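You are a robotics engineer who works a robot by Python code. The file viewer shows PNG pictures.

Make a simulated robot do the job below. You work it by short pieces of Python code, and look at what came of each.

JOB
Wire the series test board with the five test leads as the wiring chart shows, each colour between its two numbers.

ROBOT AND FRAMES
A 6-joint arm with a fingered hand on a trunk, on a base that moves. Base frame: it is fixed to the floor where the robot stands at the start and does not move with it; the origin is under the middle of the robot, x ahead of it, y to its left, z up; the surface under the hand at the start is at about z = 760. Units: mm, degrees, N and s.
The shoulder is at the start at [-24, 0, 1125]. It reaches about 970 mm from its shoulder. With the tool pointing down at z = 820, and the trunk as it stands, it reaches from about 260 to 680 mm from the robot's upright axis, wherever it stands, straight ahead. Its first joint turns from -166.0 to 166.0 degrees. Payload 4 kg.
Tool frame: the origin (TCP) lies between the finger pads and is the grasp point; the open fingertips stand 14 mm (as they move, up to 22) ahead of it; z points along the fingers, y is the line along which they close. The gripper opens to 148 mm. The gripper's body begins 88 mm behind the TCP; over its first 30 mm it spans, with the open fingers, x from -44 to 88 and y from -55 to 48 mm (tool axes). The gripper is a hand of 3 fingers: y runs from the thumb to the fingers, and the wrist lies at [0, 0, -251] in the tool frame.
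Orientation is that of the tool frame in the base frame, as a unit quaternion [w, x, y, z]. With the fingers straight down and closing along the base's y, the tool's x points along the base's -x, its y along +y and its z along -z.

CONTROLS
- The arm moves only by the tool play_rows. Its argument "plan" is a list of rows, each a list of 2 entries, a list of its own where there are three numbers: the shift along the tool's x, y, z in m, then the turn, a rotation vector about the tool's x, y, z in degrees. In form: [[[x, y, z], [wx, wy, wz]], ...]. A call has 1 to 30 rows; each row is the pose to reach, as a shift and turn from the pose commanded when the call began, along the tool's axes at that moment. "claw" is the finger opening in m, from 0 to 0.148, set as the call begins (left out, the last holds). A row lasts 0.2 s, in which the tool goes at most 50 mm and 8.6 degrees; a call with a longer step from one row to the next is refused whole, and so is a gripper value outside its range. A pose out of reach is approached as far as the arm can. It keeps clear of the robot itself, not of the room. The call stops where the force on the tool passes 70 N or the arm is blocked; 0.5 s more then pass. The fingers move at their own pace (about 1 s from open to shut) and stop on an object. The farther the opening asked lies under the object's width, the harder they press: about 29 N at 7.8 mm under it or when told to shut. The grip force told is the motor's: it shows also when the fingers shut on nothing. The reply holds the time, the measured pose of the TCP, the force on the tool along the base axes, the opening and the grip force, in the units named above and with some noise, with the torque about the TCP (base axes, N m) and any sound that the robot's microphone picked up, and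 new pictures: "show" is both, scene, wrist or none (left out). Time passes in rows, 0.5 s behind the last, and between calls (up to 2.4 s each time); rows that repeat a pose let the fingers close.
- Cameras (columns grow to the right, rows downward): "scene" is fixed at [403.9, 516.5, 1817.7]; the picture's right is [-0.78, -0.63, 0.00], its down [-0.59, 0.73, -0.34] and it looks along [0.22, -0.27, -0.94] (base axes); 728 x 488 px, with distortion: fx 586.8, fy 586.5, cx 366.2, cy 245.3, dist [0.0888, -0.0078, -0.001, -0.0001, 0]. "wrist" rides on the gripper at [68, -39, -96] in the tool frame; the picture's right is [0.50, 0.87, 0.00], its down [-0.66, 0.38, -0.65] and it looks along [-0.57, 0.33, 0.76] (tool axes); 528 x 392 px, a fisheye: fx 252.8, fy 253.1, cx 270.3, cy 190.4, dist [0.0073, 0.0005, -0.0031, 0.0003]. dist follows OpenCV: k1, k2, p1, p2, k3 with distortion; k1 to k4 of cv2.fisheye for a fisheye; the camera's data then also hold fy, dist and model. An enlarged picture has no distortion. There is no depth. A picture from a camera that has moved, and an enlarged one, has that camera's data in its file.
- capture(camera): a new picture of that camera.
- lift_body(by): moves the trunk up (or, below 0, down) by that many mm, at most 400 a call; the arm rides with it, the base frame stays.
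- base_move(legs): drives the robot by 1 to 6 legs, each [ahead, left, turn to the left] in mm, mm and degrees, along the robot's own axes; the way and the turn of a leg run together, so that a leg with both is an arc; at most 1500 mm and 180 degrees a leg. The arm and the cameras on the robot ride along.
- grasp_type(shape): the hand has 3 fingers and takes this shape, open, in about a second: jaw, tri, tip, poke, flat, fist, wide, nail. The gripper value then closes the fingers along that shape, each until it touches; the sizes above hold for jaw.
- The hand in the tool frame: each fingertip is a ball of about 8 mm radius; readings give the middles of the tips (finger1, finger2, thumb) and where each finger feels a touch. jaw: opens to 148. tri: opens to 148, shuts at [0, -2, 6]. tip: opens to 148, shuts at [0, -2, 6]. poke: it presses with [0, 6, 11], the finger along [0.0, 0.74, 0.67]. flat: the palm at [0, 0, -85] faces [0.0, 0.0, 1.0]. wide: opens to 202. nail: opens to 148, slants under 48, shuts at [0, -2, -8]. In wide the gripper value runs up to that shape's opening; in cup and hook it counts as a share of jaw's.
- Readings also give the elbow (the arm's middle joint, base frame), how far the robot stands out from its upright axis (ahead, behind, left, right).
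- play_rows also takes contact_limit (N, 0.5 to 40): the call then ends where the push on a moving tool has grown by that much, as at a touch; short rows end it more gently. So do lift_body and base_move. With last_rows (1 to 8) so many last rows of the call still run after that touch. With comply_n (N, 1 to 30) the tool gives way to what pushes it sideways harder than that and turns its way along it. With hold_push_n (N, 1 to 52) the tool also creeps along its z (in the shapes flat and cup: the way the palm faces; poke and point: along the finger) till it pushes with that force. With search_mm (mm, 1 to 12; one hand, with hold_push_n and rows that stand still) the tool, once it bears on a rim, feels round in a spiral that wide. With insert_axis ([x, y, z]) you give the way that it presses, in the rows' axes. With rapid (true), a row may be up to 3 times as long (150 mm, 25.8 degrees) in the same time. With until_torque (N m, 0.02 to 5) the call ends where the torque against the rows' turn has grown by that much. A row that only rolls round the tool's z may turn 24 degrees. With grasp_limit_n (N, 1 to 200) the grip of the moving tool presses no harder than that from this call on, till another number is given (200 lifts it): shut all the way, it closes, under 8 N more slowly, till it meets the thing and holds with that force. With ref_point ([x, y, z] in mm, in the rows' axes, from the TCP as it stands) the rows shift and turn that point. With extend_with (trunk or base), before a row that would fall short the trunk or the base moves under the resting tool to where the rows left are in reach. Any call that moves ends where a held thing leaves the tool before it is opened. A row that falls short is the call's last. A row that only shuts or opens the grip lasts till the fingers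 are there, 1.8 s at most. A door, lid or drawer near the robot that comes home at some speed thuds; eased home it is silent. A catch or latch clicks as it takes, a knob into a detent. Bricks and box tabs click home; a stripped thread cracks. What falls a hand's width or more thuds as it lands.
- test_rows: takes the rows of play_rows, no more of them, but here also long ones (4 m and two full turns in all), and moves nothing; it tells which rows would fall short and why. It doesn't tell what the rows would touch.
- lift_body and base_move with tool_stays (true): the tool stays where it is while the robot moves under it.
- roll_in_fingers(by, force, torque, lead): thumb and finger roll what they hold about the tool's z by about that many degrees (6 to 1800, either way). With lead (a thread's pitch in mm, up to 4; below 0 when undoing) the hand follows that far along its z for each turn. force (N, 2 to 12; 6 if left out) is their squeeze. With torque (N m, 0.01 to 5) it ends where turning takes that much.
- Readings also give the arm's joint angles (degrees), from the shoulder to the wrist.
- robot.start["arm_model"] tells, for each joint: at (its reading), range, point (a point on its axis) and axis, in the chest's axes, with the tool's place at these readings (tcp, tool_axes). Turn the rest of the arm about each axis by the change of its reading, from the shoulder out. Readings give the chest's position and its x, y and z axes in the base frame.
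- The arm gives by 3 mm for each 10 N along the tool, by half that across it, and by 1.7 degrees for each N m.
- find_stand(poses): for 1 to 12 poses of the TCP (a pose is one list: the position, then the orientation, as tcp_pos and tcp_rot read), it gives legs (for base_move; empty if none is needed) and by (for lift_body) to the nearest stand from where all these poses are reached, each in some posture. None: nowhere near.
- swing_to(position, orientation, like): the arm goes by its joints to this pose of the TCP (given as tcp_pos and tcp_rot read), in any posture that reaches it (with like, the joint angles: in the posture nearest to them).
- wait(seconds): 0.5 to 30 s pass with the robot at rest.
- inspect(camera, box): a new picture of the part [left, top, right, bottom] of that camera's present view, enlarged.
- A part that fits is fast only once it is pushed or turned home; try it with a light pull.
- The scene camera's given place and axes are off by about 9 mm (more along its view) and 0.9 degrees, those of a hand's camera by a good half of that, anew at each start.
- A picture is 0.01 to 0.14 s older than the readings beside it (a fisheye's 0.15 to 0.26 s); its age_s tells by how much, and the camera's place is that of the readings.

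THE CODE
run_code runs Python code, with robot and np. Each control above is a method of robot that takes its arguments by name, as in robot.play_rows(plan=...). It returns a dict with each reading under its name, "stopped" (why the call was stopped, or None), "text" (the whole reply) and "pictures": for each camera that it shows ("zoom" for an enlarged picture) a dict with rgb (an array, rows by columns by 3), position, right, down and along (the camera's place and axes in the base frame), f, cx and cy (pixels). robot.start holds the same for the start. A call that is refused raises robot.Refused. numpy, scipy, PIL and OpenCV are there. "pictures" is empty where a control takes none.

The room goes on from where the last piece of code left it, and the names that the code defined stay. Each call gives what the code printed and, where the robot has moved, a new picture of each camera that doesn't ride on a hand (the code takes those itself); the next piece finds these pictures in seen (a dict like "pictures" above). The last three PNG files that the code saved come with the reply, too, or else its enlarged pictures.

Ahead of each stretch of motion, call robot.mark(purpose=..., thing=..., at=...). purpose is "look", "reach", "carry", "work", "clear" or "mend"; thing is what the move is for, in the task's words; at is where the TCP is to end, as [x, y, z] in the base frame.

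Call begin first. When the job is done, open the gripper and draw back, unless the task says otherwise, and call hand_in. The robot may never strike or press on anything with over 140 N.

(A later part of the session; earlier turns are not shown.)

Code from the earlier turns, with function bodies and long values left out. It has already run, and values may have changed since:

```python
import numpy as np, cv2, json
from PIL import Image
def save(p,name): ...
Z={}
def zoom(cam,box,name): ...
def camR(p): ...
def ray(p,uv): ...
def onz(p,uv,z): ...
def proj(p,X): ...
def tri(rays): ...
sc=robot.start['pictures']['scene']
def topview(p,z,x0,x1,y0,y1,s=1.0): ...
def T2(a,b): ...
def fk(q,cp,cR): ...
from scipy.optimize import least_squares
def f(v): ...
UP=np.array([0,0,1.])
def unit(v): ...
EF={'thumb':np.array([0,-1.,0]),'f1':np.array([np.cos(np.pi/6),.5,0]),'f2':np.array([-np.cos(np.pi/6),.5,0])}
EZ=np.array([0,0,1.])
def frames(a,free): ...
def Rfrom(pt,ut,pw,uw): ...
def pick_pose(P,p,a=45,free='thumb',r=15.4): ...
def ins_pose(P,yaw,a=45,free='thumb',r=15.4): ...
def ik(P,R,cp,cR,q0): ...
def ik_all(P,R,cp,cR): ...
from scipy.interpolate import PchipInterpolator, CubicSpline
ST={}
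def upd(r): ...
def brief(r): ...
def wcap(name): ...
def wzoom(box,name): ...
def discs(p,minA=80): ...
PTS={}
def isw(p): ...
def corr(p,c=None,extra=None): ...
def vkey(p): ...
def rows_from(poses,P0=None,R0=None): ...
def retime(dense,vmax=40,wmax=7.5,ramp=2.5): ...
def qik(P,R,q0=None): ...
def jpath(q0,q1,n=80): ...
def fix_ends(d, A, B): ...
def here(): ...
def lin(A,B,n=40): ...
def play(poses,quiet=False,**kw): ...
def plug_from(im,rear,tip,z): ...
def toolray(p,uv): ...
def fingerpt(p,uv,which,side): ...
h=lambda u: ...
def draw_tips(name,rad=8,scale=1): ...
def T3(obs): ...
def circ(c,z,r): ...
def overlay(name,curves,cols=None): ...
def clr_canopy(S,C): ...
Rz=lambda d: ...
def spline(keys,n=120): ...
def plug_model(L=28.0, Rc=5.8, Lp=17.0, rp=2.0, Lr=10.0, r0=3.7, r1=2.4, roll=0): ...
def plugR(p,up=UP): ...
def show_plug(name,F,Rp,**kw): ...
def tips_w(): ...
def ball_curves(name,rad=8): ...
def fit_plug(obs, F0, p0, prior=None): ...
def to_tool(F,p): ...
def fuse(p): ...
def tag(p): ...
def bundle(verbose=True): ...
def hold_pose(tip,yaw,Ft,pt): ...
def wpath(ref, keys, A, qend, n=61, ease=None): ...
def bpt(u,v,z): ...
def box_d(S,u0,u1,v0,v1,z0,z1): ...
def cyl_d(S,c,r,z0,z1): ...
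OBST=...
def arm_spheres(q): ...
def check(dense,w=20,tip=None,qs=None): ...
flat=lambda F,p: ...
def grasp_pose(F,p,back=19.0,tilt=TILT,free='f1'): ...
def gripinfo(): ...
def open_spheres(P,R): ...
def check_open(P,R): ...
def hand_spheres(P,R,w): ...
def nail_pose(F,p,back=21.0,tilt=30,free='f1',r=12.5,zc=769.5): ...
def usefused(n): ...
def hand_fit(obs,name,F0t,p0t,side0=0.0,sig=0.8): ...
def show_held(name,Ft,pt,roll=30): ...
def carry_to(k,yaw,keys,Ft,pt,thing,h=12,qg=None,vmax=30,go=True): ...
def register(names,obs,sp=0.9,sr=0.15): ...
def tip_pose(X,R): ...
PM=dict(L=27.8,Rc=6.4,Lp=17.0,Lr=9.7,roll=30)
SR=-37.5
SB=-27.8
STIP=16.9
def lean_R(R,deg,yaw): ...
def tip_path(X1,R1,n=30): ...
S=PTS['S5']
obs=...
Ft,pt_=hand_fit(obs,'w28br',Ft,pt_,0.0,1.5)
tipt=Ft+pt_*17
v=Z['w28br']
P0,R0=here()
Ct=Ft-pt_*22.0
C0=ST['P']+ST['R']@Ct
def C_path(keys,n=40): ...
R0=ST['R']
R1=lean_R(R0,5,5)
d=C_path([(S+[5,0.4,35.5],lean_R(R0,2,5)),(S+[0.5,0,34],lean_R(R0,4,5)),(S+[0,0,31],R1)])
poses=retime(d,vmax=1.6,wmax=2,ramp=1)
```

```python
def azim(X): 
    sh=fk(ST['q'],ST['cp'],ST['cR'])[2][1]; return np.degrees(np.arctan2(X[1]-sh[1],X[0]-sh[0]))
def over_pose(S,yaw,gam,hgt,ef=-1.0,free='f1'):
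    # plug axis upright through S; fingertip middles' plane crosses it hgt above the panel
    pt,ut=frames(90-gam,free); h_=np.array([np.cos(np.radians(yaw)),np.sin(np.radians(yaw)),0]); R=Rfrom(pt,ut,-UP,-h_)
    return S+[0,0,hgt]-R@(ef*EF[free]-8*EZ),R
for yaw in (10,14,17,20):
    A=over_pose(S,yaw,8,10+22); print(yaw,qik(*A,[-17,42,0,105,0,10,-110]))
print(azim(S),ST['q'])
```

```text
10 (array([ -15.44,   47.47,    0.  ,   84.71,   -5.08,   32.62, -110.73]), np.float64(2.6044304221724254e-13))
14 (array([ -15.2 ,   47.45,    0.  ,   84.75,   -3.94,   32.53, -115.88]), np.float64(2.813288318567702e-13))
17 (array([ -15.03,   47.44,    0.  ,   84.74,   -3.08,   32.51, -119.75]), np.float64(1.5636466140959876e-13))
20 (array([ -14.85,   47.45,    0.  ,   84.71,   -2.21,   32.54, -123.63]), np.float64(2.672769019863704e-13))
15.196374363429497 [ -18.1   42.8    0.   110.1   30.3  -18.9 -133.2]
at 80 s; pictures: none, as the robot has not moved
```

```python
register(['w30b'],[('w30b','S5',(289,169))]); usefused('w30br')
A=over_pose(S,6,8,10+22); q1,e=qik(*A,[-17,42,0,105,0,10,-110])
ref=-1*EF['f1']-8*EZ
d=wpath(ref,[],A,q1); check(d,18,qs=ST['qs'])
for P_,R_ in d[::12]: print((P_+R_@ref-S),R_[:,2])
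poses=retime(d,wmax=6)
robot.mark(purpose='work',thing='yellow test lead',at=A[0].round().tolist())
r=play(poses,claw=0.018); gripinfo()
wzoom([225,110,345,240],'w31b');
```

```text
reg [-0.4  -0.16 -0.65 -0.    0.01 -0.  ] [ 0.13 -0.15]
clear: {'strip': (4.4, 0.0), 'base': (24.3, 0.0)}
[-9.56 -0.33 31.98] [ 0.6   0.05 -0.8 ]
[-7.65 -0.26 31.99] [ 0.51  0.11 -0.85]
[-5.74 -0.2  31.99] [ 0.41  0.14 -0.9 ]
[-3.82 -0.13 31.99] [ 0.32  0.14 -0.94]
[-1.91 -0.07 32.  ] [ 0.22  0.1  -0.97]
[ 0. -0. 32.] [ 0.14  0.01 -0.99]
time: 81.8 | tcp_pos: [602.7, 393.8, 824.3] | tcp_rot: [0.073, -0.31, 0.948, -0.015] | ft_force: [0.6, -0.7, -0.5] | wrist_torque: [-0.01, -0.04, 0.0] | width: 17.3 | grip_force: 0.0 | fingertips: [[14.2, 7.5, -8.2], [-15.1, 7.5, -7.6], [-0.2, -17.2, -7.4]] | touch: [-, -, [-0.2, -8.9, -9.3]] | joint angles: [-15.6, 47.5, 0.0, 84.6, -6.1, 32.2, -105.8] | joints allow a turn about the tool's z of: [280.0, -60.0]
tips [[8.2, 0.6, 16.1], [-12.0, -14.0, 0.7], [-11.4, 14.8, 0.8]] touch [None, None, [-9.2, 7.6, 4.8]]
at 82 s; pictures: scene, w31b.png
```

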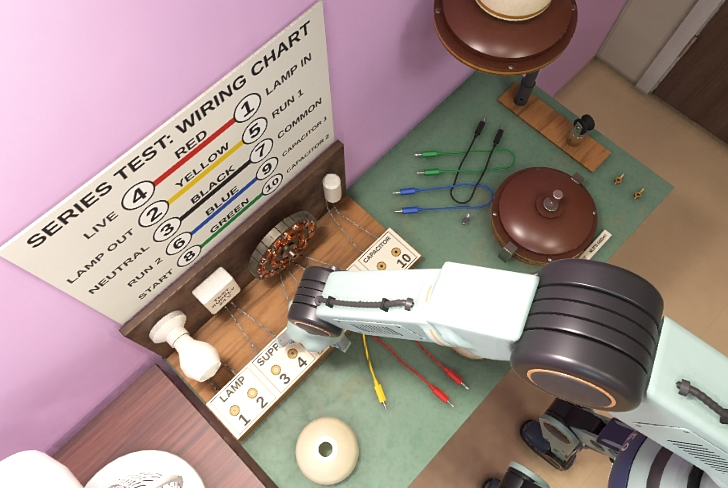

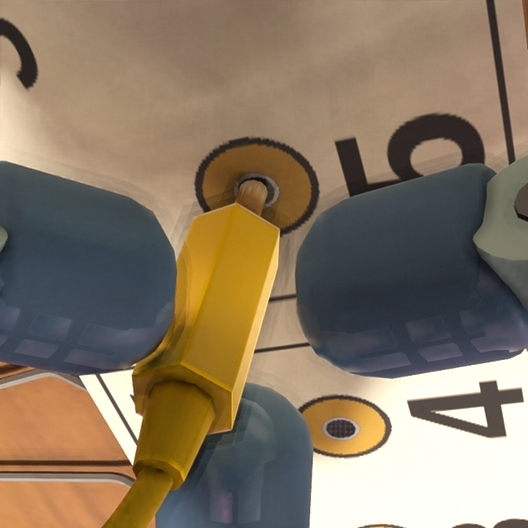

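```python
r=play([here()]*2,claw=0.0,grasp_limit_n=25); gripinfo()
wzoom([225,110,345,240],'w32b')
P0,R0=here()
robot.mark(purpose='work',thing='yellow test lead',at=(P0-[0,0,12]).round().tolist())
r=play([(P0-[0,0,dz],R0) for dz in np.arange(1.5,12.1,1.5)],contact_limit=15); print(ST['P']-P0)
wzoom([225,110,345,240],'w33b');
```

```text
time: 82.9 | tcp_pos: [601.7, 393.2, 821.8] | tcp_rot: [0.073, -0.309, 0.948, -0.014] | ft_force: [-3.1, 1.0, 0.3] | mean force: [-0.68, -0.36, 0.37] | wrist_torque: [-0.04, 0.07, 0.01] | width: 8.8 | grip_force: 18.9 | fingertips: [[8.8, 4.7, -7.8], [-8.4, 6.2, -7.6], [-0.3, -16.1, -9.0]] | touch: [[3.0, 0.6, -1.4], [-6.2, 1.0, -7.4], [-0.7, -10.4, -9.2]] | joint angles: [-15.6, 47.6, 0.0, 84.7, -6.1, 32.2, -105.9] | joints allow a turn about the tool's z of: [280.0, -60.0]
tips [[3.5, 0.3, 12.2], [-7.8, -9.6, 3.7], [-12.0, 13.8, 2.4]] touch [[1.5, 1.0, 2.8], [-8.3, -4.0, 3.1], [-10.1, 8.7, 4.0]]
time: 84.8 | tcp_pos: [599.8, 394.9, 814.9] | tcp_rot: [0.071, -0.31, 0.948, -0.013] | ft_force: [-4.8, 1.1, 10.7] | wrist_torque: [0.01, 0.09, 0.01] | width: 7.9 | grip_force: 24.6 | fingertips: [[8.8, 4.7, -7.8], [-8.4, 6.2, -7.6], [0.3, -13.3, -8.3]] | touch: [[3.7, 0.3, -1.4], [-5.5, 2.0, -4.2], [0.2, -9.4, -9.3]] | joint angles: [-15.7, 48.5, 0.0, 84.4, -6.0, 31.7, -105.9] | joints allow a turn about the tool's z of: [280.0, -60.0]
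[-1.9  1.7 -6.9]
at 85 s; pictures: scene, w32b.png, w33b.png
```

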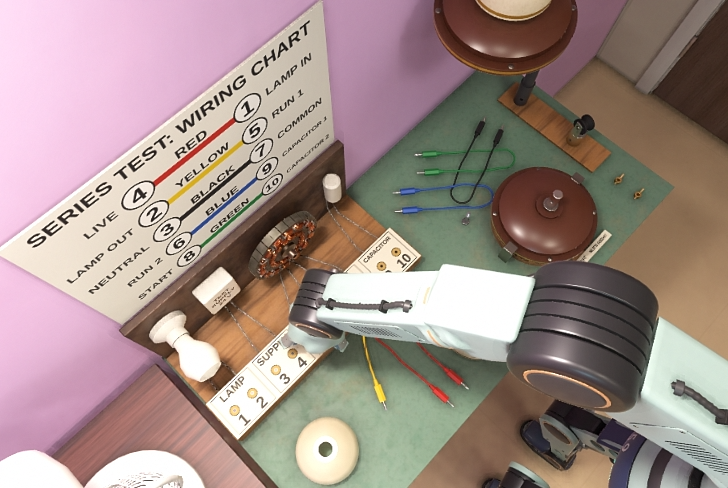

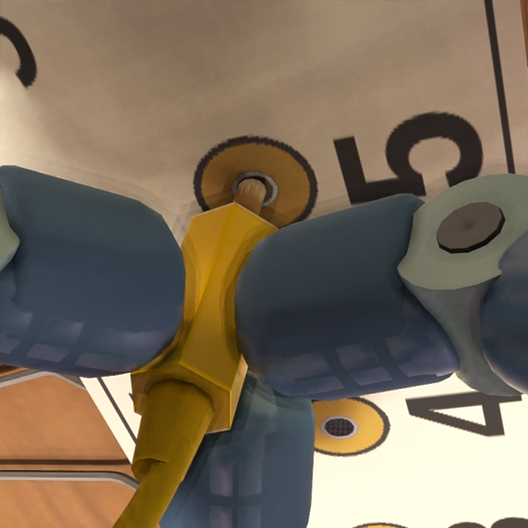

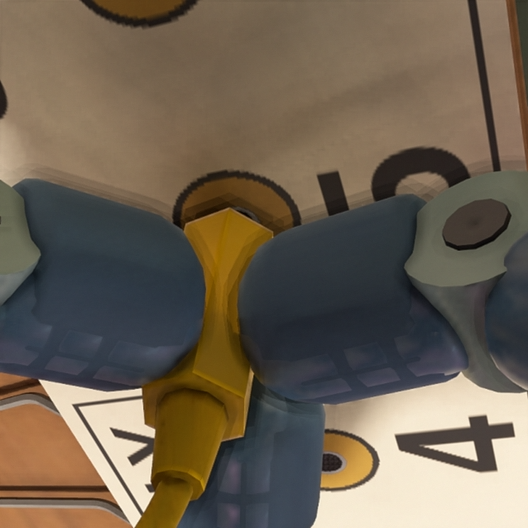

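```python
wzoom([240,60,360,180],'w33c')
def ring(k,r=8.9): return circ(PTS['S%d'%k],PTS['S%d'%k][2],r)
def sockfit(name,k,pts,upv):
    # plug through the socket; unknown gap and lean
    S=PTS['S%d'%k]; c=corr(Z[name])
    def un(x): p=unit([x[1],x[2],-1]); return S-p*x[0],p
    def res(x):
        F,p=un(x); return np.concatenate([(proj(c,F+p*s)[0]-uv)/2.5 for s,uv in pts]+[x[1:]/0.04])
    s=least_squares(res,np.zeros(3)); print('gap',s.x[0].round(1),'lean',np.degrees(s.x[1:]),s.fun[:-2]); return un(s.x)
register(['w33b','w33c'],[('w33b','S4',(331,463))])
ims=[]
for gap in (0,2,4):
    Rp=plugR(-UP,-np.array([np.cos(.1),np.sin(.1),0])); pm=dict(PM); pm['roll']=45
    ims.append(overlay('w33br',[S+[0,0,gap]+c@Rp.T for c in plug_model(**pm)]+[ring(4),ring(5),ring(6)],[(255,0,255)]))
Image.fromarray(np.hstack(ims)).save('fit.png')
```

```text
reg [ 1.99 -0.4   0.43  0.01 -0.02 -0.05] [-0.63  0.14]
at 85 s; pictures: w33c.png, fit.png
```

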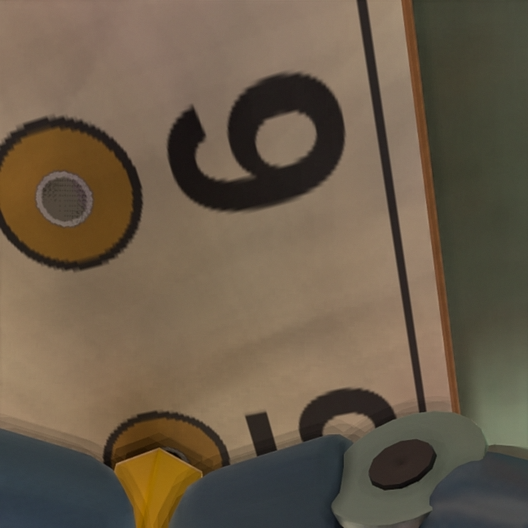

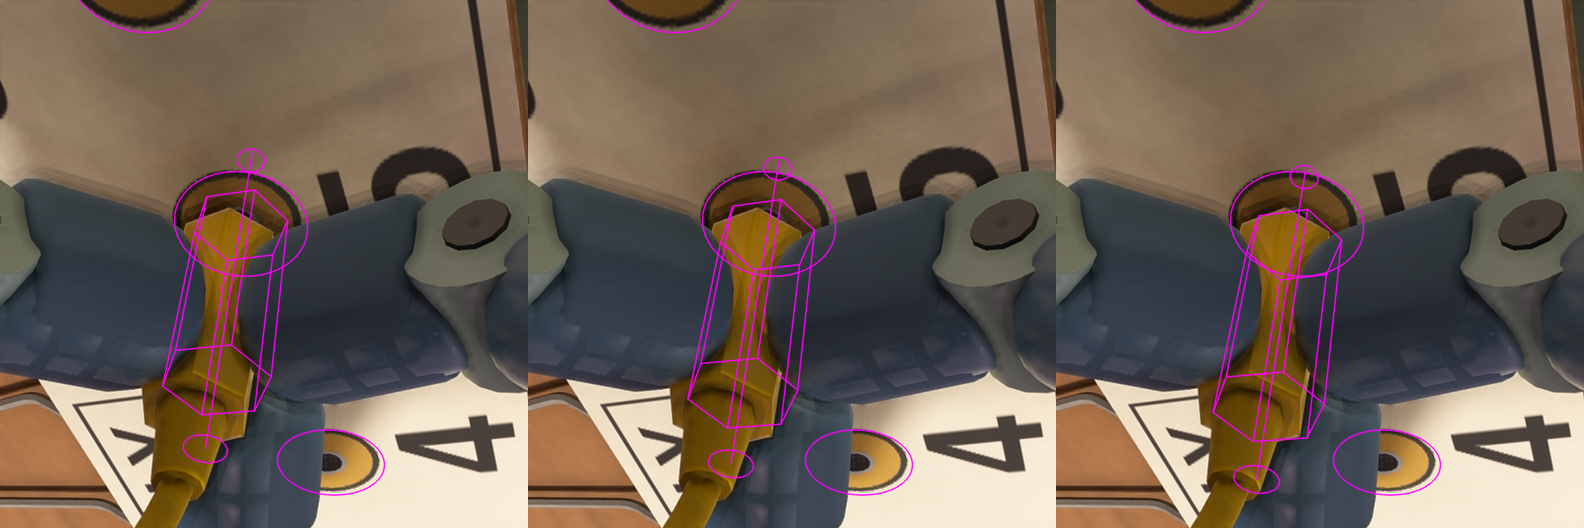

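```python
P0,R0=here()
robot.mark(purpose='work',thing='yellow test lead',at=(P0+[-2,0.5,-7]).round().tolist())
r=play([(P0+[-min(dz,2),min(dz,2)*.25,-dz],R0) for dz in np.arange(1,8.1,1)],contact_limit=12); print(ST['P']-P0)
wzoom([225,110,345,240],'w34b');
```

```text
time: 86.6 | tcp_pos: [598.9, 394.7, 810.6] | tcp_rot: [0.073, -0.309, 0.948, -0.014] | ft_force: [-5.1, -0.4, 19.5] | wrist_torque: [0.0, 0.01, -0.01] | width: 8.2 | grip_force: 24.2 | fingertips: [[8.4, 5.0, -9.4], [-8.6, 5.4, -9.0], [0.3, -13.3, -8.3]] | touch: [[3.7, 1.2, -2.1], [-4.5, 2.7, -5.0], [0.5, -9.3, -7.5]] | joint angles: [-15.7, 49.0, 0.0, 84.6, -6.2, 30.9, -105.6] | joints allow a turn about the tool's z of: [270.0, -60.0] | heard: snap
[-0.9 -0.2 -4.3]
at 87 s; pictures: scene, w34b.png
```

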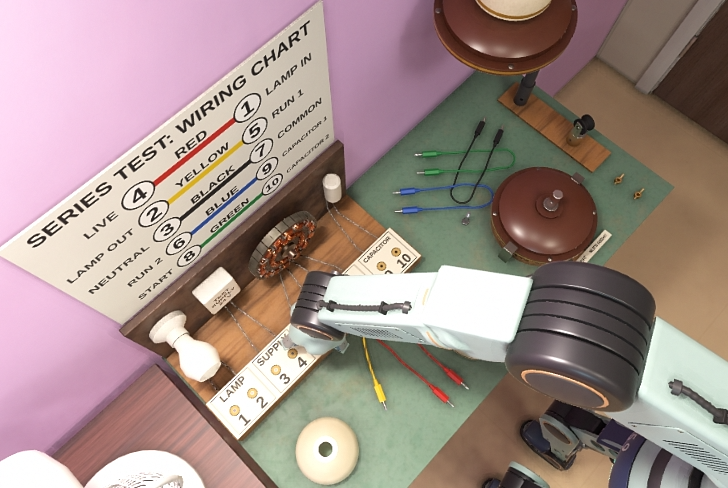

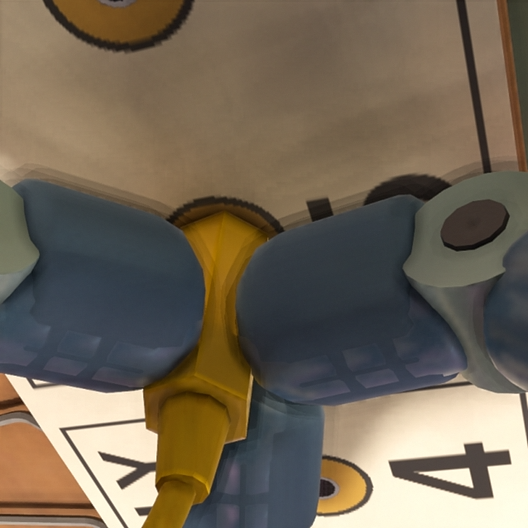

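```python
P0,R0=here()
robot.mark(purpose='work',thing='yellow test lead',at=(P0+[0,0,7]).round().tolist())
r=play([(P0+[0,0,dz],R0) for dz in (3,5.5,7,7)]); print(ST['P']-P0)
wcap('w35'); zoom('scene',[270,280,480,430],'s35');
```

```text
time: 87.5 | tcp_pos: [598.9, 394.7, 811.1] | tcp_rot: [0.07, -0.309, 0.949, -0.013] | ft_force: [-3.6, 0.7, 3.4] | wrist_torque: [0.01, 0.05, -0.04] | width: 7.8 | grip_force: 24.7 | fingertips: [[6.1, 5.0, -7.7], [-9.3, 5.7, -8.1], [0.3, -13.3, -8.3]] | touch: [[2.6, 0.6, -1.6], [-4.5, 1.6, -5.9], [0.4, -8.9, -7.8]] | joint angles: [-15.7, 48.8, 0.0, 84.5, -6.1, 31.4, -105.7] | joints allow a turn about the tool's z of: [270.0, -60.0]
[0.  0.  0.5]
at 88 s; pictures: scene, w35.png, s35.png
```

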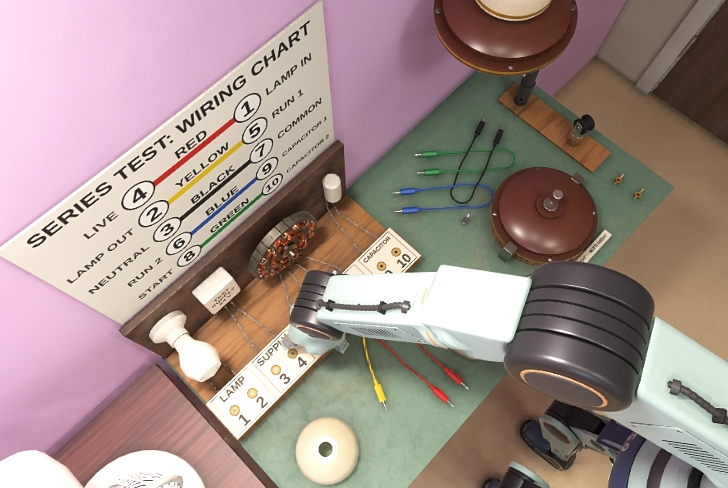

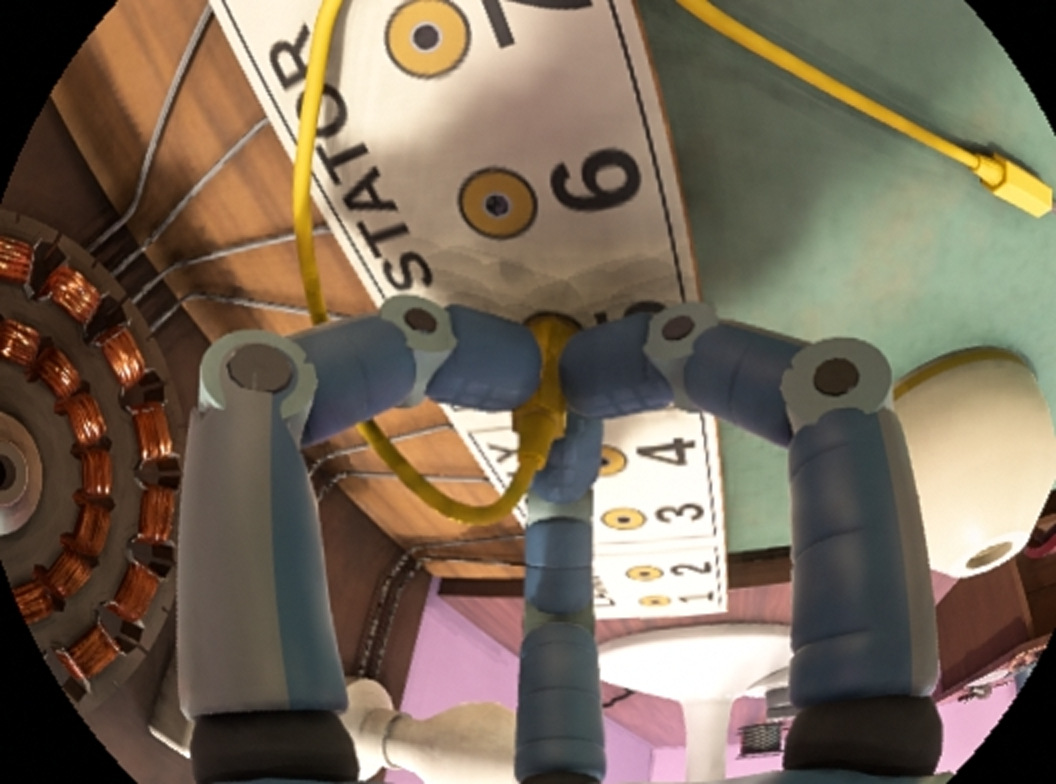

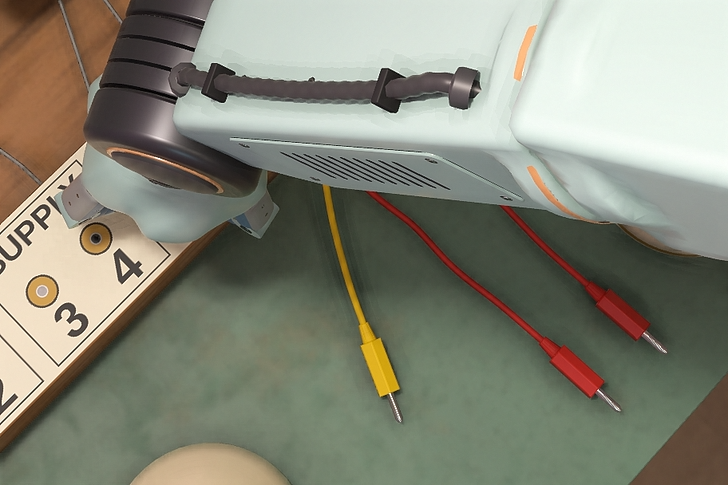

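```python
P0,R0=here()
robot.mark(purpose='work',thing='yellow test lead',at=(P0+[-1,0,2.5]).round().tolist())
r=play([(P0+[-1,0,dz],R0) for dz in (1.3,2.6,2.6)])
ZT=765.5
F,p=fit_plug([('s35',STIP,(400,422)),('s35',SR,(363,323)),('s35',0,(390,393))],np.array([425,400,765.]),unit([-.7,.6,0]),flat); p[2]=0;p=unit(p); print(F,p)
TILT=34; pn,un_=frames(TILT,'f1'); B=np.c_[pn,np.cross(un_,pn),un_]
def goto_pick(F,p,thing,via,w=0.021,back=21.5,qg=None,h=14,go=True,lift=38,free='f1'):
    G,RG=nail_pose(F,p,back=back,tilt=TILT,free=free); A=(G+[0,0,h],RG)
    q1,e=qik(*A,qg); print('goal joints',q1,round(e,3))
    P0,R0=here(); ref=-8*EZ; X0=P0+R0@ref
    ease=PchipInterpolator([0,0.15,0.3,0.85,1],[0,0.005,0.12,0.97,1]) if lift else None
    keys=([(0.15,X0+[-2,0,lift])] if lift else [])+via+[(0.85,A[0]+RG@ref+[0,0,22])]
    d=wpath(ref,keys,A,q1,n=81,ease=ease); check(d,w*1000,qs=ST['qs']); check([(G,RG)]*2,w*1000)
    poses=retime(d,vmax=35,wmax=7.5); t_=robot.test_rows(plan=rows_from(poses[:30]))['text'].split('\n')[0]; print(len(poses),t_)
    return G,RG,poses
G,RG,poses=goto_pick(F,p,'yellow test lead',[(0.5,[530,390,870])],qg=[-8,58,0,80,25,65,-95])
```

```text
time: 89.0 | tcp_pos: [599.9, 394.0, 812.6] | tcp_rot: [0.07, -0.309, 0.949, -0.013] | ft_force: [0.2, 0.4, -0.2] | wrist_torque: [0.04, 0.04, -0.04] | width: 6.9 | grip_force: 17.1 | fingertips: [[6.1, 5.0, -7.7], [-7.7, 5.8, -8.0], [0.3, -13.3, -8.3]] | touch: [[3.1, 0.8, -1.7], [-4.7, 1.8, -7.2], [-0.4, -9.4, -8.5]] | joint angles: [-15.7, 48.5, 0.0, 84.8, -6.2, 31.3, -105.7] | joints allow a turn about the tool's z of: [270.0, -60.0]
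res [ 0.3  0.3  0.2  0.3 -0.4 -0.6  1.5  0.8] sd [0.76 0.77 0.5 ] [1.97 0.58]
[439.62 407.81 765.5 ] [-0.86  0.51  0.  ]
goal joints [ -9.59  56.09   0.    83.54  23.03  61.82 -95.44] 0.0
clear: {'table': (11.4, 1.0), 'strip': (8.8, 0.0), 'base': (28.8, 0.0)}
clear: {'table': (-2.6, 0.0), 'strip': (28.2, 0.0), 'base': (32.9, 0.0)}
12 every row is in reach
at 89 s; pictures: scene
```

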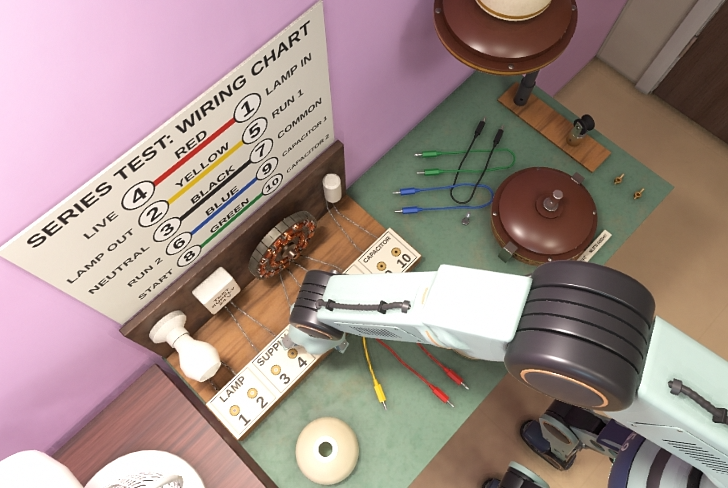

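```python
def leave_and_reach(poses,G,thing,last,w=0.022,n1=4):
    robot.mark(purpose='clear',thing=last,at=poses[n1-1][0].round().tolist())
    robot.mark(purpose='reach',thing=thing,at=G.round().tolist())
    return play([here()]+poses,claw=w,grasp_limit_n=200)
r=leave_and_reach(poses,G,'yellow test lead','yellow test lead')
def look_plug(name):
    wzoom([215,110,345,240],name)
    Image.fromarray(np.hstack([Z[name]['rgb'],overlay(name,[F+c@plugR(p).T for c in plug_model(**PM)],[(255,0,255)])])).save('fit.png')
    print('hand off goal',Z[name]['P']-G)
look_plug('w36'); zoom('scene',[280,280,400,360],'s36');
```

```text
time: 92.8 | tcp_pos: [448.4, 401.5, 783.2] | tcp_rot: [-0.251, 0.006, 0.957, 0.147] | ft_force: [-0.5, -0.1, -0.8] | wrist_torque: [0.01, 0.0, 0.01] | width: 22.7 | grip_force: 0.0 | fingertips: [[16.1, 9.5, -7.9], [-16.5, 9.9, -7.8], [0.0, -18.7, -8.0]] | joint angles: [-9.7, 55.7, 0.0, 84.0, 22.8, 61.7, -95.5] | joints allow a turn about the tool's z of: [260.0, -70.0]
hand off goal [-1.88  0.27 15.84]
at 93 s; pictures: scene, w36.png, fit.png, s36.png
```

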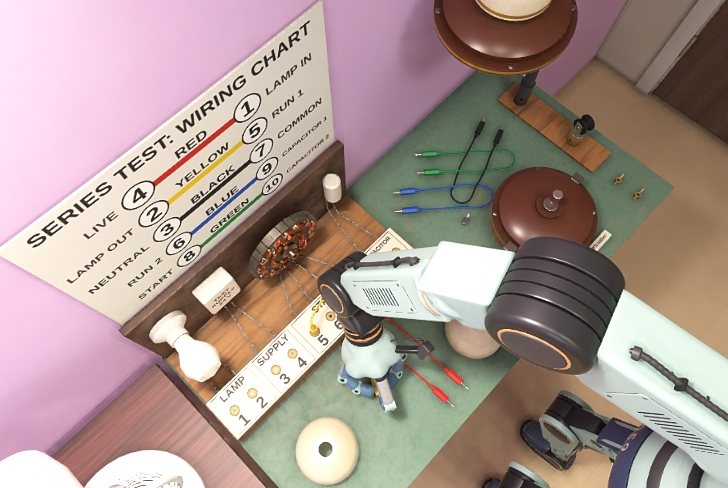

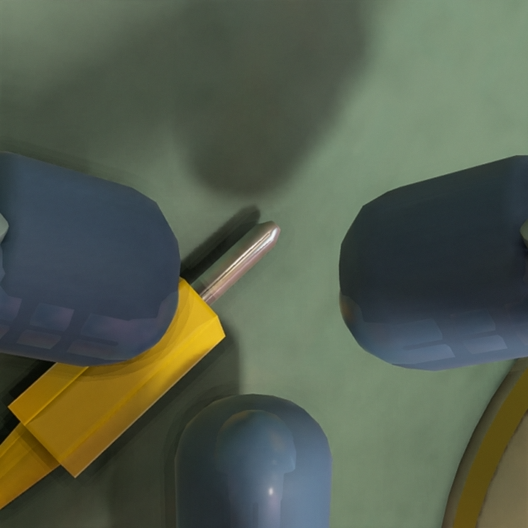

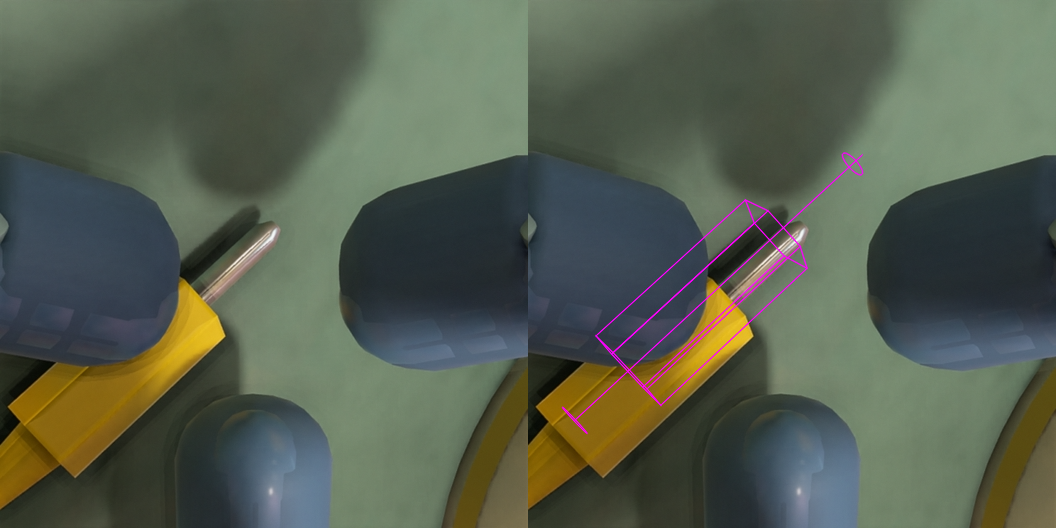

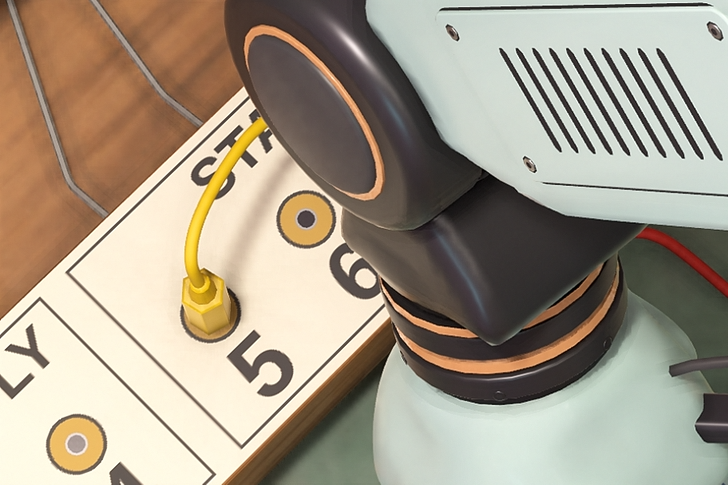

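```python
wzoom([190,130,320,260],'w36b')
F,p=fit_plug([('w36',STIP,(278,225)),('w36',None,(196,295)),('w36',None,(38,443))],F-p*15,p,flat); p[2]=0;p=unit(p); print(F,p)
G,RG=nail_pose(F,p,back=21.5,tilt=TILT)
def footprint(G,RG,w=21):
    out=[]
    for k in ('thumb','f2'):
        for r_,z_ in [(w/2+9,-6.5),(w/2+19,-10),(w/2+29.5,-13.5)]: out.append(circ(G+RG@(EF[k]*r_+EZ*z_),761,6))
    return out
wcap('w36f')
Image.fromarray(np.hstack([overlay('w36b',[F+c@plugR(p).T for c in plug_model(**PM)],[(255,0,255)]),cv2.resize(overlay('w36f',footprint(G,RG),[(0,255,255)]),(711,528))])).save('fit.png')
```

```text
res [-0.7 -0.8 -0.9  0.3 -0.1  0.3] sd [0.32 0.43 0.5 ] [0.64 0.57]
[451.36 402.87 765.5 ] [-0.86  0.52  0.  ]
at 93 s; pictures: w36b.png, w36f.png, fit.png
```

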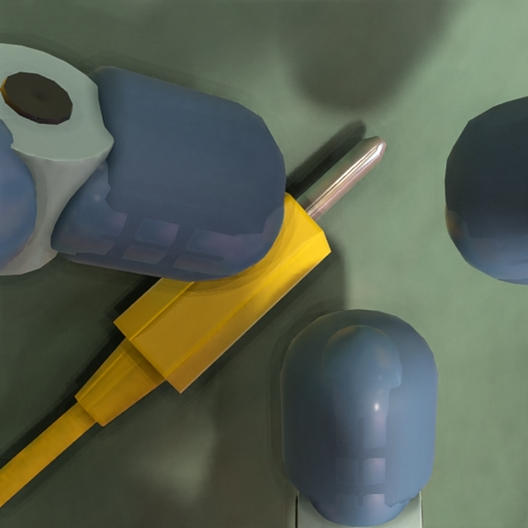

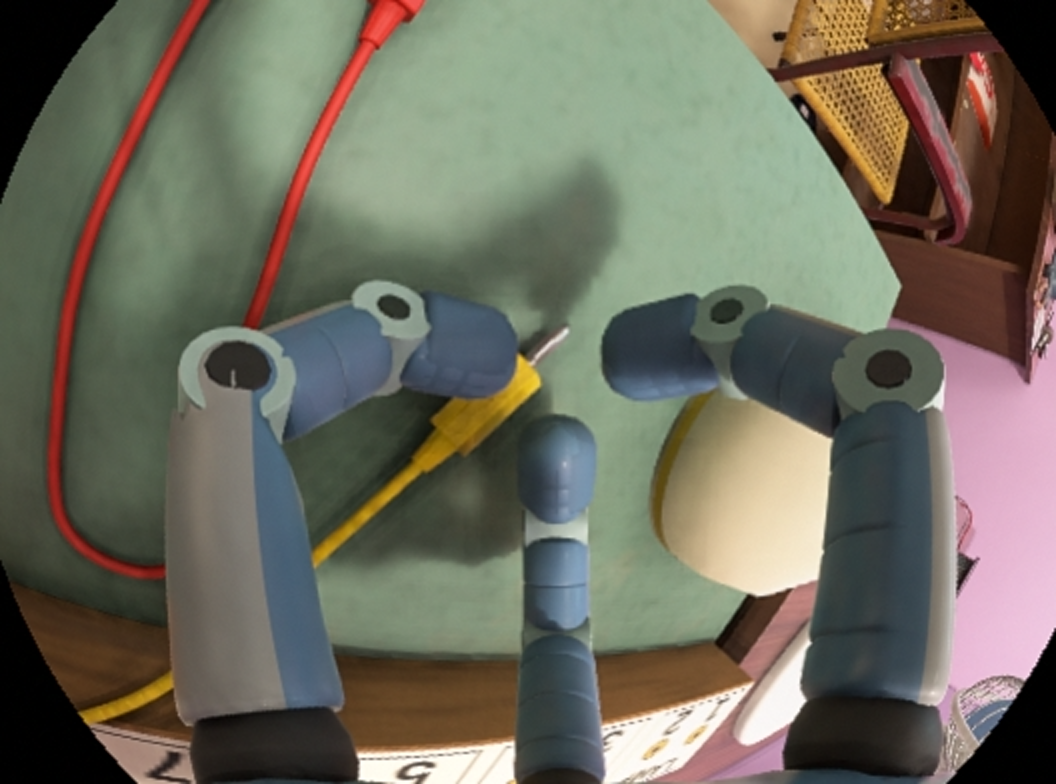

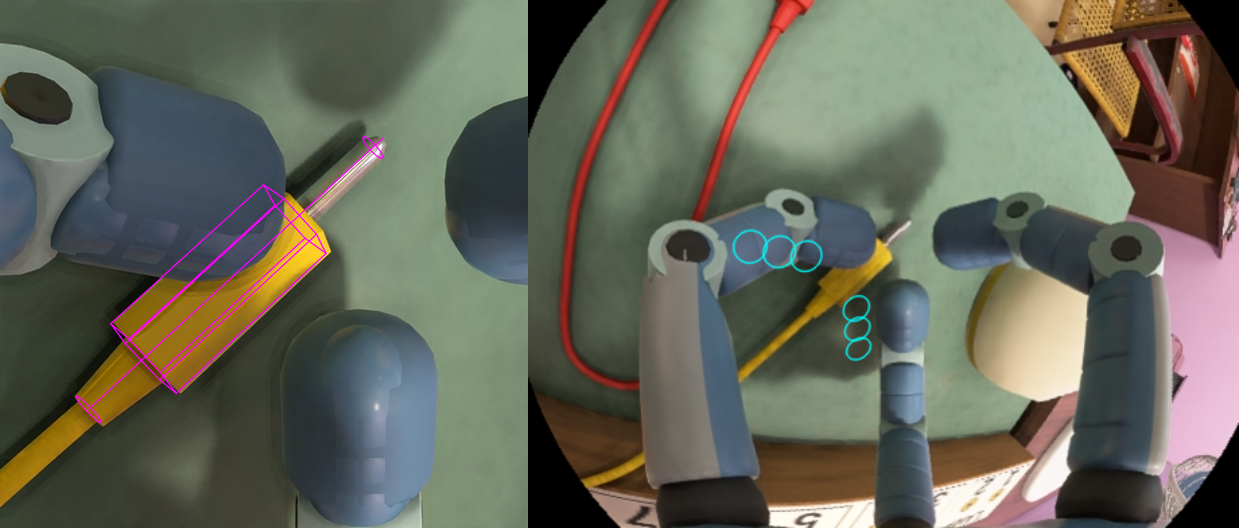

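```python
def pick(G,RG,thing,view,lift=22,force=5):
    usefused(view)
    robot.mark(purpose='reach',thing=thing,at=G.round().tolist())
    poses=retime(lin(here(),(G+[0,0,11],RG)),vmax=8,wmax=6,ramp=1)+[(G+[0,0,dz],RG) for dz in (8,6,4.7,3.6,2.6,1.6,0.6,-0.4,-1.4)]
    r=play(poses,contact_limit=3,quiet=True); print('touch',ST['P']-G,r['stopped'],r['ft_force']); gripinfo()
    if not r['stopped'] or ST['P'][2]-G[2]>5.5: print('CHECK'); return False
    P0,R0=here()
    r=play([(P0-[0,0,dz],R0) for dz in (1.0,2.0,2.8)],claw=0.012,quiet=True); print('closed',ST['P']-G,r['ft_force'],r['width'],r['grip_force']); gripinfo()
    P0,R0=here()
    r=play([here()]*2,claw=0.0,grasp_limit_n=force,quiet=True); print('grip',r['ft_force'],r['width'],r['grip_force']); gripinfo()
    robot.mark(purpose='carry',thing=thing,at=(P0+[0,0,lift]).round().tolist())
    P0,R0=here()
    r=play([(P0+[0,0,dz*lift],R0) for dz in (.14,.4,.73,1)]); gripinfo(); return True
pick(G,RG,'yellow test lead','w36b')
wzoom([225,110,345,240],'w37');
```

```text
touch [ 2.   -1.04  2.44] stopped in row 9: the force on the tool changed by as much as was asked; the commanded pose now lies on the row's line, as far along as the tool got [0.9, 0.2, 0.4]
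tips [[11.1, -0.2, 17.0], [-12.1, -16.8, 1.2], [-12.2, 16.2, 1.4]] touch [None, None, [-24.5, 35.1, -8.3]]
closed [ 0.9  -1.24 -0.06] [-0.6, 0.7, 3.5] 12.4 2.1
tips [[5.1, -0.7, 14.9], [-9.9, -12.1, 4.3], [-10.6, 12.2, 4.1]] touch [None, [-8.2, -5.7, -0.7], [-10.0, 5.6, -1.3]]
grip [-1.2, -0.1, 2.8] 13.0 5.3
tips [[1.9, 0.0, 15.1], [-9.9, -12.1, 4.3], [-10.6, 12.2, 4.1]] touch [None, [-7.4, -5.2, -1.1], [-9.2, 5.5, -1.3]]
time: 99.2 | tcp_pos: [462.3, 394.0, 786.6] | tcp_rot: [-0.25, 0.01, 0.957, 0.148] | ft_force: [-0.3, -0.1, -0.2] | wrist_torque: [0.01, 0.0, 0.0] | width: 12.4 | grip_force: 2.8 | fingertips: [[10.3, 5.8, -10.8], [-11.9, 6.9, -8.4], [0.5, -13.8, -9.3]] | touch: [-, [-9.9, 0.3, -4.8], [-5.2, -10.5, -5.1]] | joint angles: [-8.8, 56.4, 0.0, 80.9, 22.3, 63.9, -94.8] | joints allow a turn about the tool's z of: [260.0, -70.0]
tips [[3.8, 0.1, 15.6], [-10.4, -11.9, 3.1], [-10.6, 12.2, 4.1]] touch [None, [-9.7, -5.2, -0.7], [-10.9, 6.5, -1.2]]
at 99 s; pictures: scene, w37.png
```

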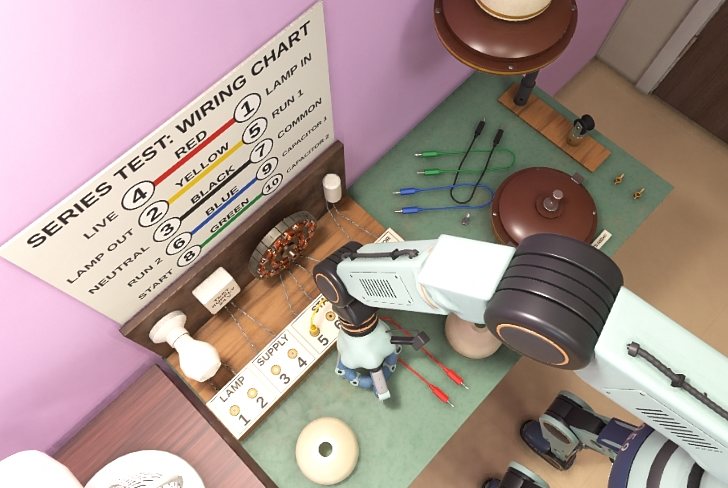

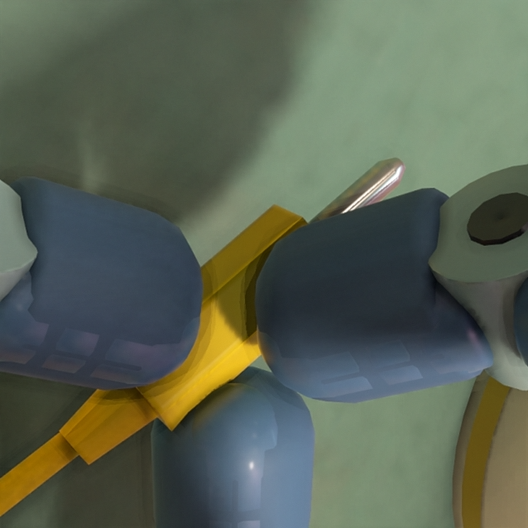

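```python
def hand_fit(obs,name,F0t,p0t,side0=0.0,sig=0.8,up0=-0.8,sigu=1.3):
    Pw,Rw=Z[name]['P'],Z[name]['R']
    def prior(F,p):
        Ft=Rw.T@(F-Pw)@B; pt=Rw.T@p@B; s=(-9-Ft[0])/pt[0]; return [(Ft[1]+s*pt[1]-side0)/sig,(Ft[2]+s*pt[2]-up0)/sigu,pt[1]/0.08]
    F1,p1=fit_plug(obs,Pw+Rw@F0t,Rw@p0t,prior)
    Ft=Rw.T@(F1-Pw); pt=Rw.T@p1; print('face',Ft@B,'dir',pt@B,'angle to z',np.degrees(np.arccos(pt[2])).round(1)); return Ft,pt
Ft,pt_=hand_fit([('w37',STIP,(402,162)),('w37',SR,(74,447)),('w37',None,(350,203))],'w37',B@np.array([13,0,0]),pn)
def entry_pose(k,yaw,Ft,pt,h,zt=44.0):
    # hand's z at zt degrees from upright; the plug leans by the rest
    gam=np.degrees(np.arccos(pt[2])); R=lean_R(hold_pose(PTS['S%d'%k],yaw,Ft,pt)[1],max(0,gam-zt),yaw)
    return PTS['S%d'%k]+[0,0,h]-R@(Ft+pt*17),R
def plan_carry(k,yaw,keys,Ft,pt,h=10,qg=None,vmax=32,ease=None):
    A=entry_pose(k,yaw,Ft,pt,h)
    q1,e=qik(*A,qg if qg is not None else [-20,45,0,110,20,-25,-125]); print('goal joints',q1,round(e,3))
    tipt=Ft+pt*17
    d=wpath(tipt,keys,A,q1,ease=ease); check(d,6,tip=tipt,qs=ST['qs'])
    poses=retime(d,vmax=vmax,wmax=7); print(len(poses),robot.test_rows(plan=rows_from(poses[:30]))['text'].split('\n')[0])
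    return A,poses
T0=ST['P']+ST['R']@(Ft+pt_*17); print(T0,azim(PTS['S2']))
Ftg,ptg=B@np.array([13,0,-1]),pn
A,poses=plan_carry(2,18,[(0.25,T0+[22,12,32]),(0.7,[560,505,835])],Ftg,ptg,h=11)
```

```text
res [-0.6 -0.7 -0.   0.  -0.7  0.  -0.  -0.1] sd [0.26 0.5  0.61] [1.47 2.12]
face [12.74  0.24 -0.57] dir [ 1.   -0.01  0.05] angle to z 59.0
[436.85 409.34 786.8 ] 26.290894878548972
goal joints [ -28.46   47.72    0.     99.13   29.74  -19.9  -143.36] 0.0
clear: {'table': (19.8, 0.0), 'strip': (10.9, 1.0), 'base': (30.9, 1.0), 'lamp': (15.7, 1.0)}
16 every row is in reach
at 99 s; pictures: scene
```

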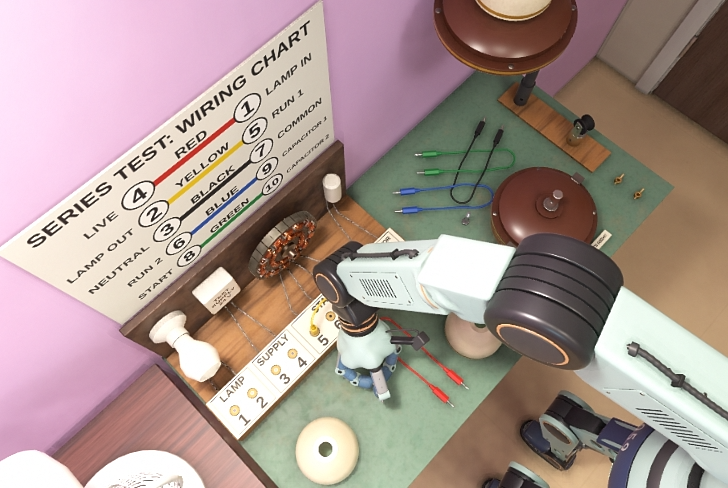

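```python
def add_plug(k): OBST['plug%d'%k]=lambda S,k=k:cyl_d(S,PTS['S%d'%k],6.5,790,838)
add_plug(5); check(poses,6)
def carry(A,poses,thing,**kw):
    robot.mark(purpose='carry',thing=thing,at=A[0].round().tolist())
    r=play(poses,**kw); gripinfo(); print('off',ST['P']-A[0]); return r
def look_socket(k,n):
    wzoom([225,110,345,240],'w%sb'%n); wzoom([275,95,355,175],'w%sc'%n)
    X=ST['P']+ST['R']@(Ft-pt_*30); u=proj(corr(sc),X)[0]; zoom('scene',[int(u[0]-15),int(u[1]-11),int(u[0]+15),int(u[1]+11)],'s%s'%n)
    for nm in ('w%sb'%n,'w%sc'%n): print(nm,'socket predicted at',proj(corr(Z[nm]),PTS['S%d'%k])[0].round(0))
carry(A,poses,'yellow test lead',claw=0.0,grasp_limit_n=7); look_socket(2,38)
```

```text
clear: {'table': (23.0, 0.0), 'strip': (19.1, 1.0), 'base': (34.3, 0.0), 'lamp': (15.7, 1.0)}
time: 102.7 | tcp_pos: [621.8, 537.4, 840.2] | tcp_rot: [0.37, -0.375, 0.849, -0.039] | ft_force: [0.4, -0.3, -0.2] | wrist_torque: [0.01, 0.02, 0.01] | width: 8.3 | grip_force: 4.8 | fingertips: [[6.9, 3.8, -11.3], [-10.4, 8.2, -8.0], [0.2, -13.3, -8.3]] | touch: [[-0.6, 2.1, -4.3], [-9.3, 0.8, -2.2], [-4.4, -8.6, -3.0]] | joint angles: [-28.7, 47.7, 0.0, 98.7, 31.4, -19.3, -144.6] | joints allow a turn about the tool's z of: [310.0, -30.0]
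tips [[0.2, 0.2, 13.8], [-8.5, -12.3, 3.9], [-10.0, 11.6, 3.3]] touch [[-2.0, -2.1, 3.9], [-7.6, -5.3, -2.5], [-8.4, 5.2, -2.0]]
off [ 1.27  1.12 -0.22]
w38b socket predicted at [445.  91.]
w38c socket predicted at [350. 250.]
at 103 s; pictures: scene, w38b.png, w38c.png, s38.png
```

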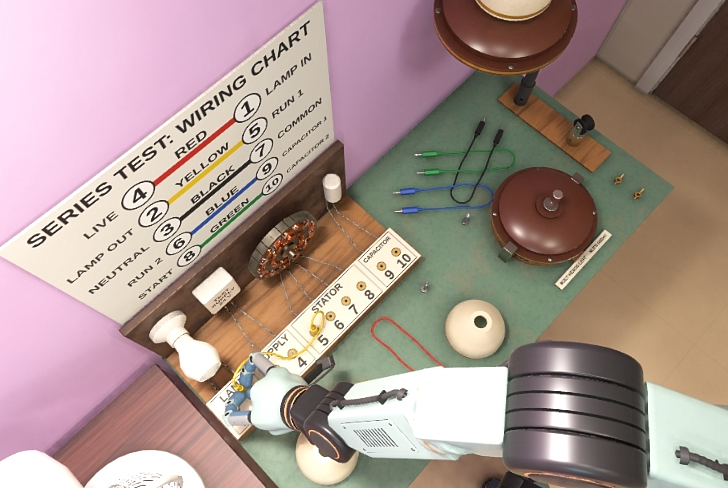

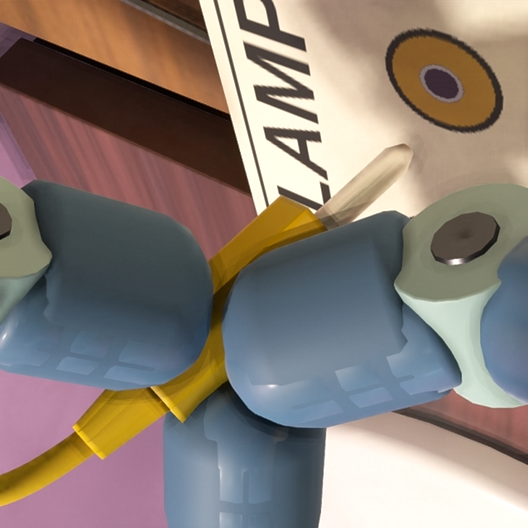

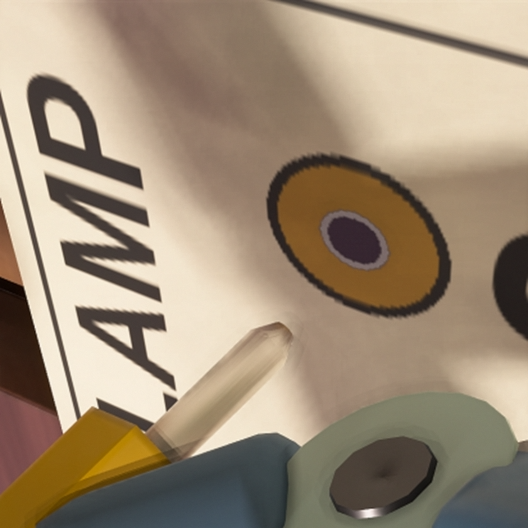

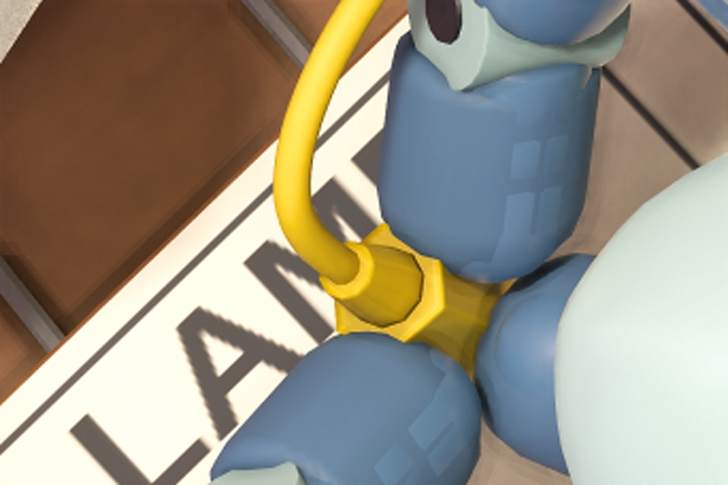

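```python
def measure(k,n,sock_c,tip_c,base_c,rel_b,rel_s=None,rear_s=None):
    global Ft,pt_,tipt,Ct
    b,c,s_='w%sb'%n,'w%sc'%n,'s%s'%n
    register([b,c],[(c,'S%d'%k,sock_c)])
    obs=[(c+'r',STIP,tip_c),(c+'r',None,base_c),(b+'r',SR,rel_b)]
    if rel_s is not None: obs.append((s_,SR,rel_s))
    if rear_s is not None: obs.append((s_,SB,rear_s))
    Ft,pt_=hand_fit(obs,b+'r',Ft,pt_,sig=1.2,sigu=2.0); tipt=Ft+pt_*17; Ct=Ft-pt_*22
    usefused(b+'r'); print('tip-S',ST['P']+ST['R']@tipt-PTS['S%d'%k],'dir',ST['R']@pt_)
measure(2,38,(354,240),(287,328),(165,447),(89,441),(347,272),(388,288))
def enter(k,thing,depth=3.2):
    S=PTS['S%d'%k]; R0=ST['R']; X0=ST['P']+R0@tipt; pw=R0@pt_; pw=pw/abs(pw[2])
    hs=[z for z in (X0[2]-S[2]-3,) if z>5]+[3.5,1.8,0.6,-0.4,-1.4,-2.3,-depth]
    poses=[(S+(np.array([0,0,z]) if z>-1 else np.array([0,0,-1])+pw*(-z-1)*np.array([.5,.5,1]))-R0@tipt,R0) for z in hs]
    robot.mark(purpose='work',thing=thing,at=poses[-1][0].round().tolist())
    r=play(poses,contact_limit=2); gripinfo(); print('tip-S',ST['P']+ST['R']@tipt-S)
enter(2,'yellow test lead')
wzoom([225,110,345,240],'w39b'); wzoom([285,115,345,175],'w39c');
```

```text
reg [ 0.05  0.57  0.66  0.01  0.   -0.  ] [-0.04  0.12]
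res [-0.2 -0.2 -0.4  3.1  1.6 -0.4 -1.8 -0.5 -1.3 -0.  -0.  -0.2] sd [0.29 0.41 0.36] [0.72 0.51]
face [14.92  0.65 -0.81] dir [1.   0.03 0.01] angle to z 56.7
tip-S [ 0.14  0.4  10.4 ] dir [-0.21 -0.1  -0.97]
time: 105.3 | tcp_pos: [621.0, 536.0, 827.9] | tcp_rot: [0.37, -0.375, 0.849, -0.038] | ft_force: [0.2, 0.5, 1.1] | wrist_torque: [0.03, 0.05, 0.02] | width: 7.9 | grip_force: 5.1 | fingertips: [[6.9, 3.8, -11.3], [-10.4, 8.2, -8.0], [0.2, -13.3, -8.3]] | touch: [[0.9, 1.1, -3.6], [-9.7, 0.8, -1.6], [-4.0, -8.1, -3.2]] | joint angles: [-28.5, 49.4, 0.0, 98.3, 29.2, -20.4, -142.3] | joints allow a turn about the tool's z of: [310.0, -30.0]
tips [[0.2, 0.2, 13.8], [-8.5, -12.3, 3.9], [-10.0, 11.6, 3.3]] touch [[-0.9, -0.5, 3.7], [-7.5, -5.5, -3.1], [-8.0, 5.0, -1.5]]
tip-S [-0.12 -1.59 -3.28]
at 105 s; pictures: scene, w39b.png, w39c.png
```

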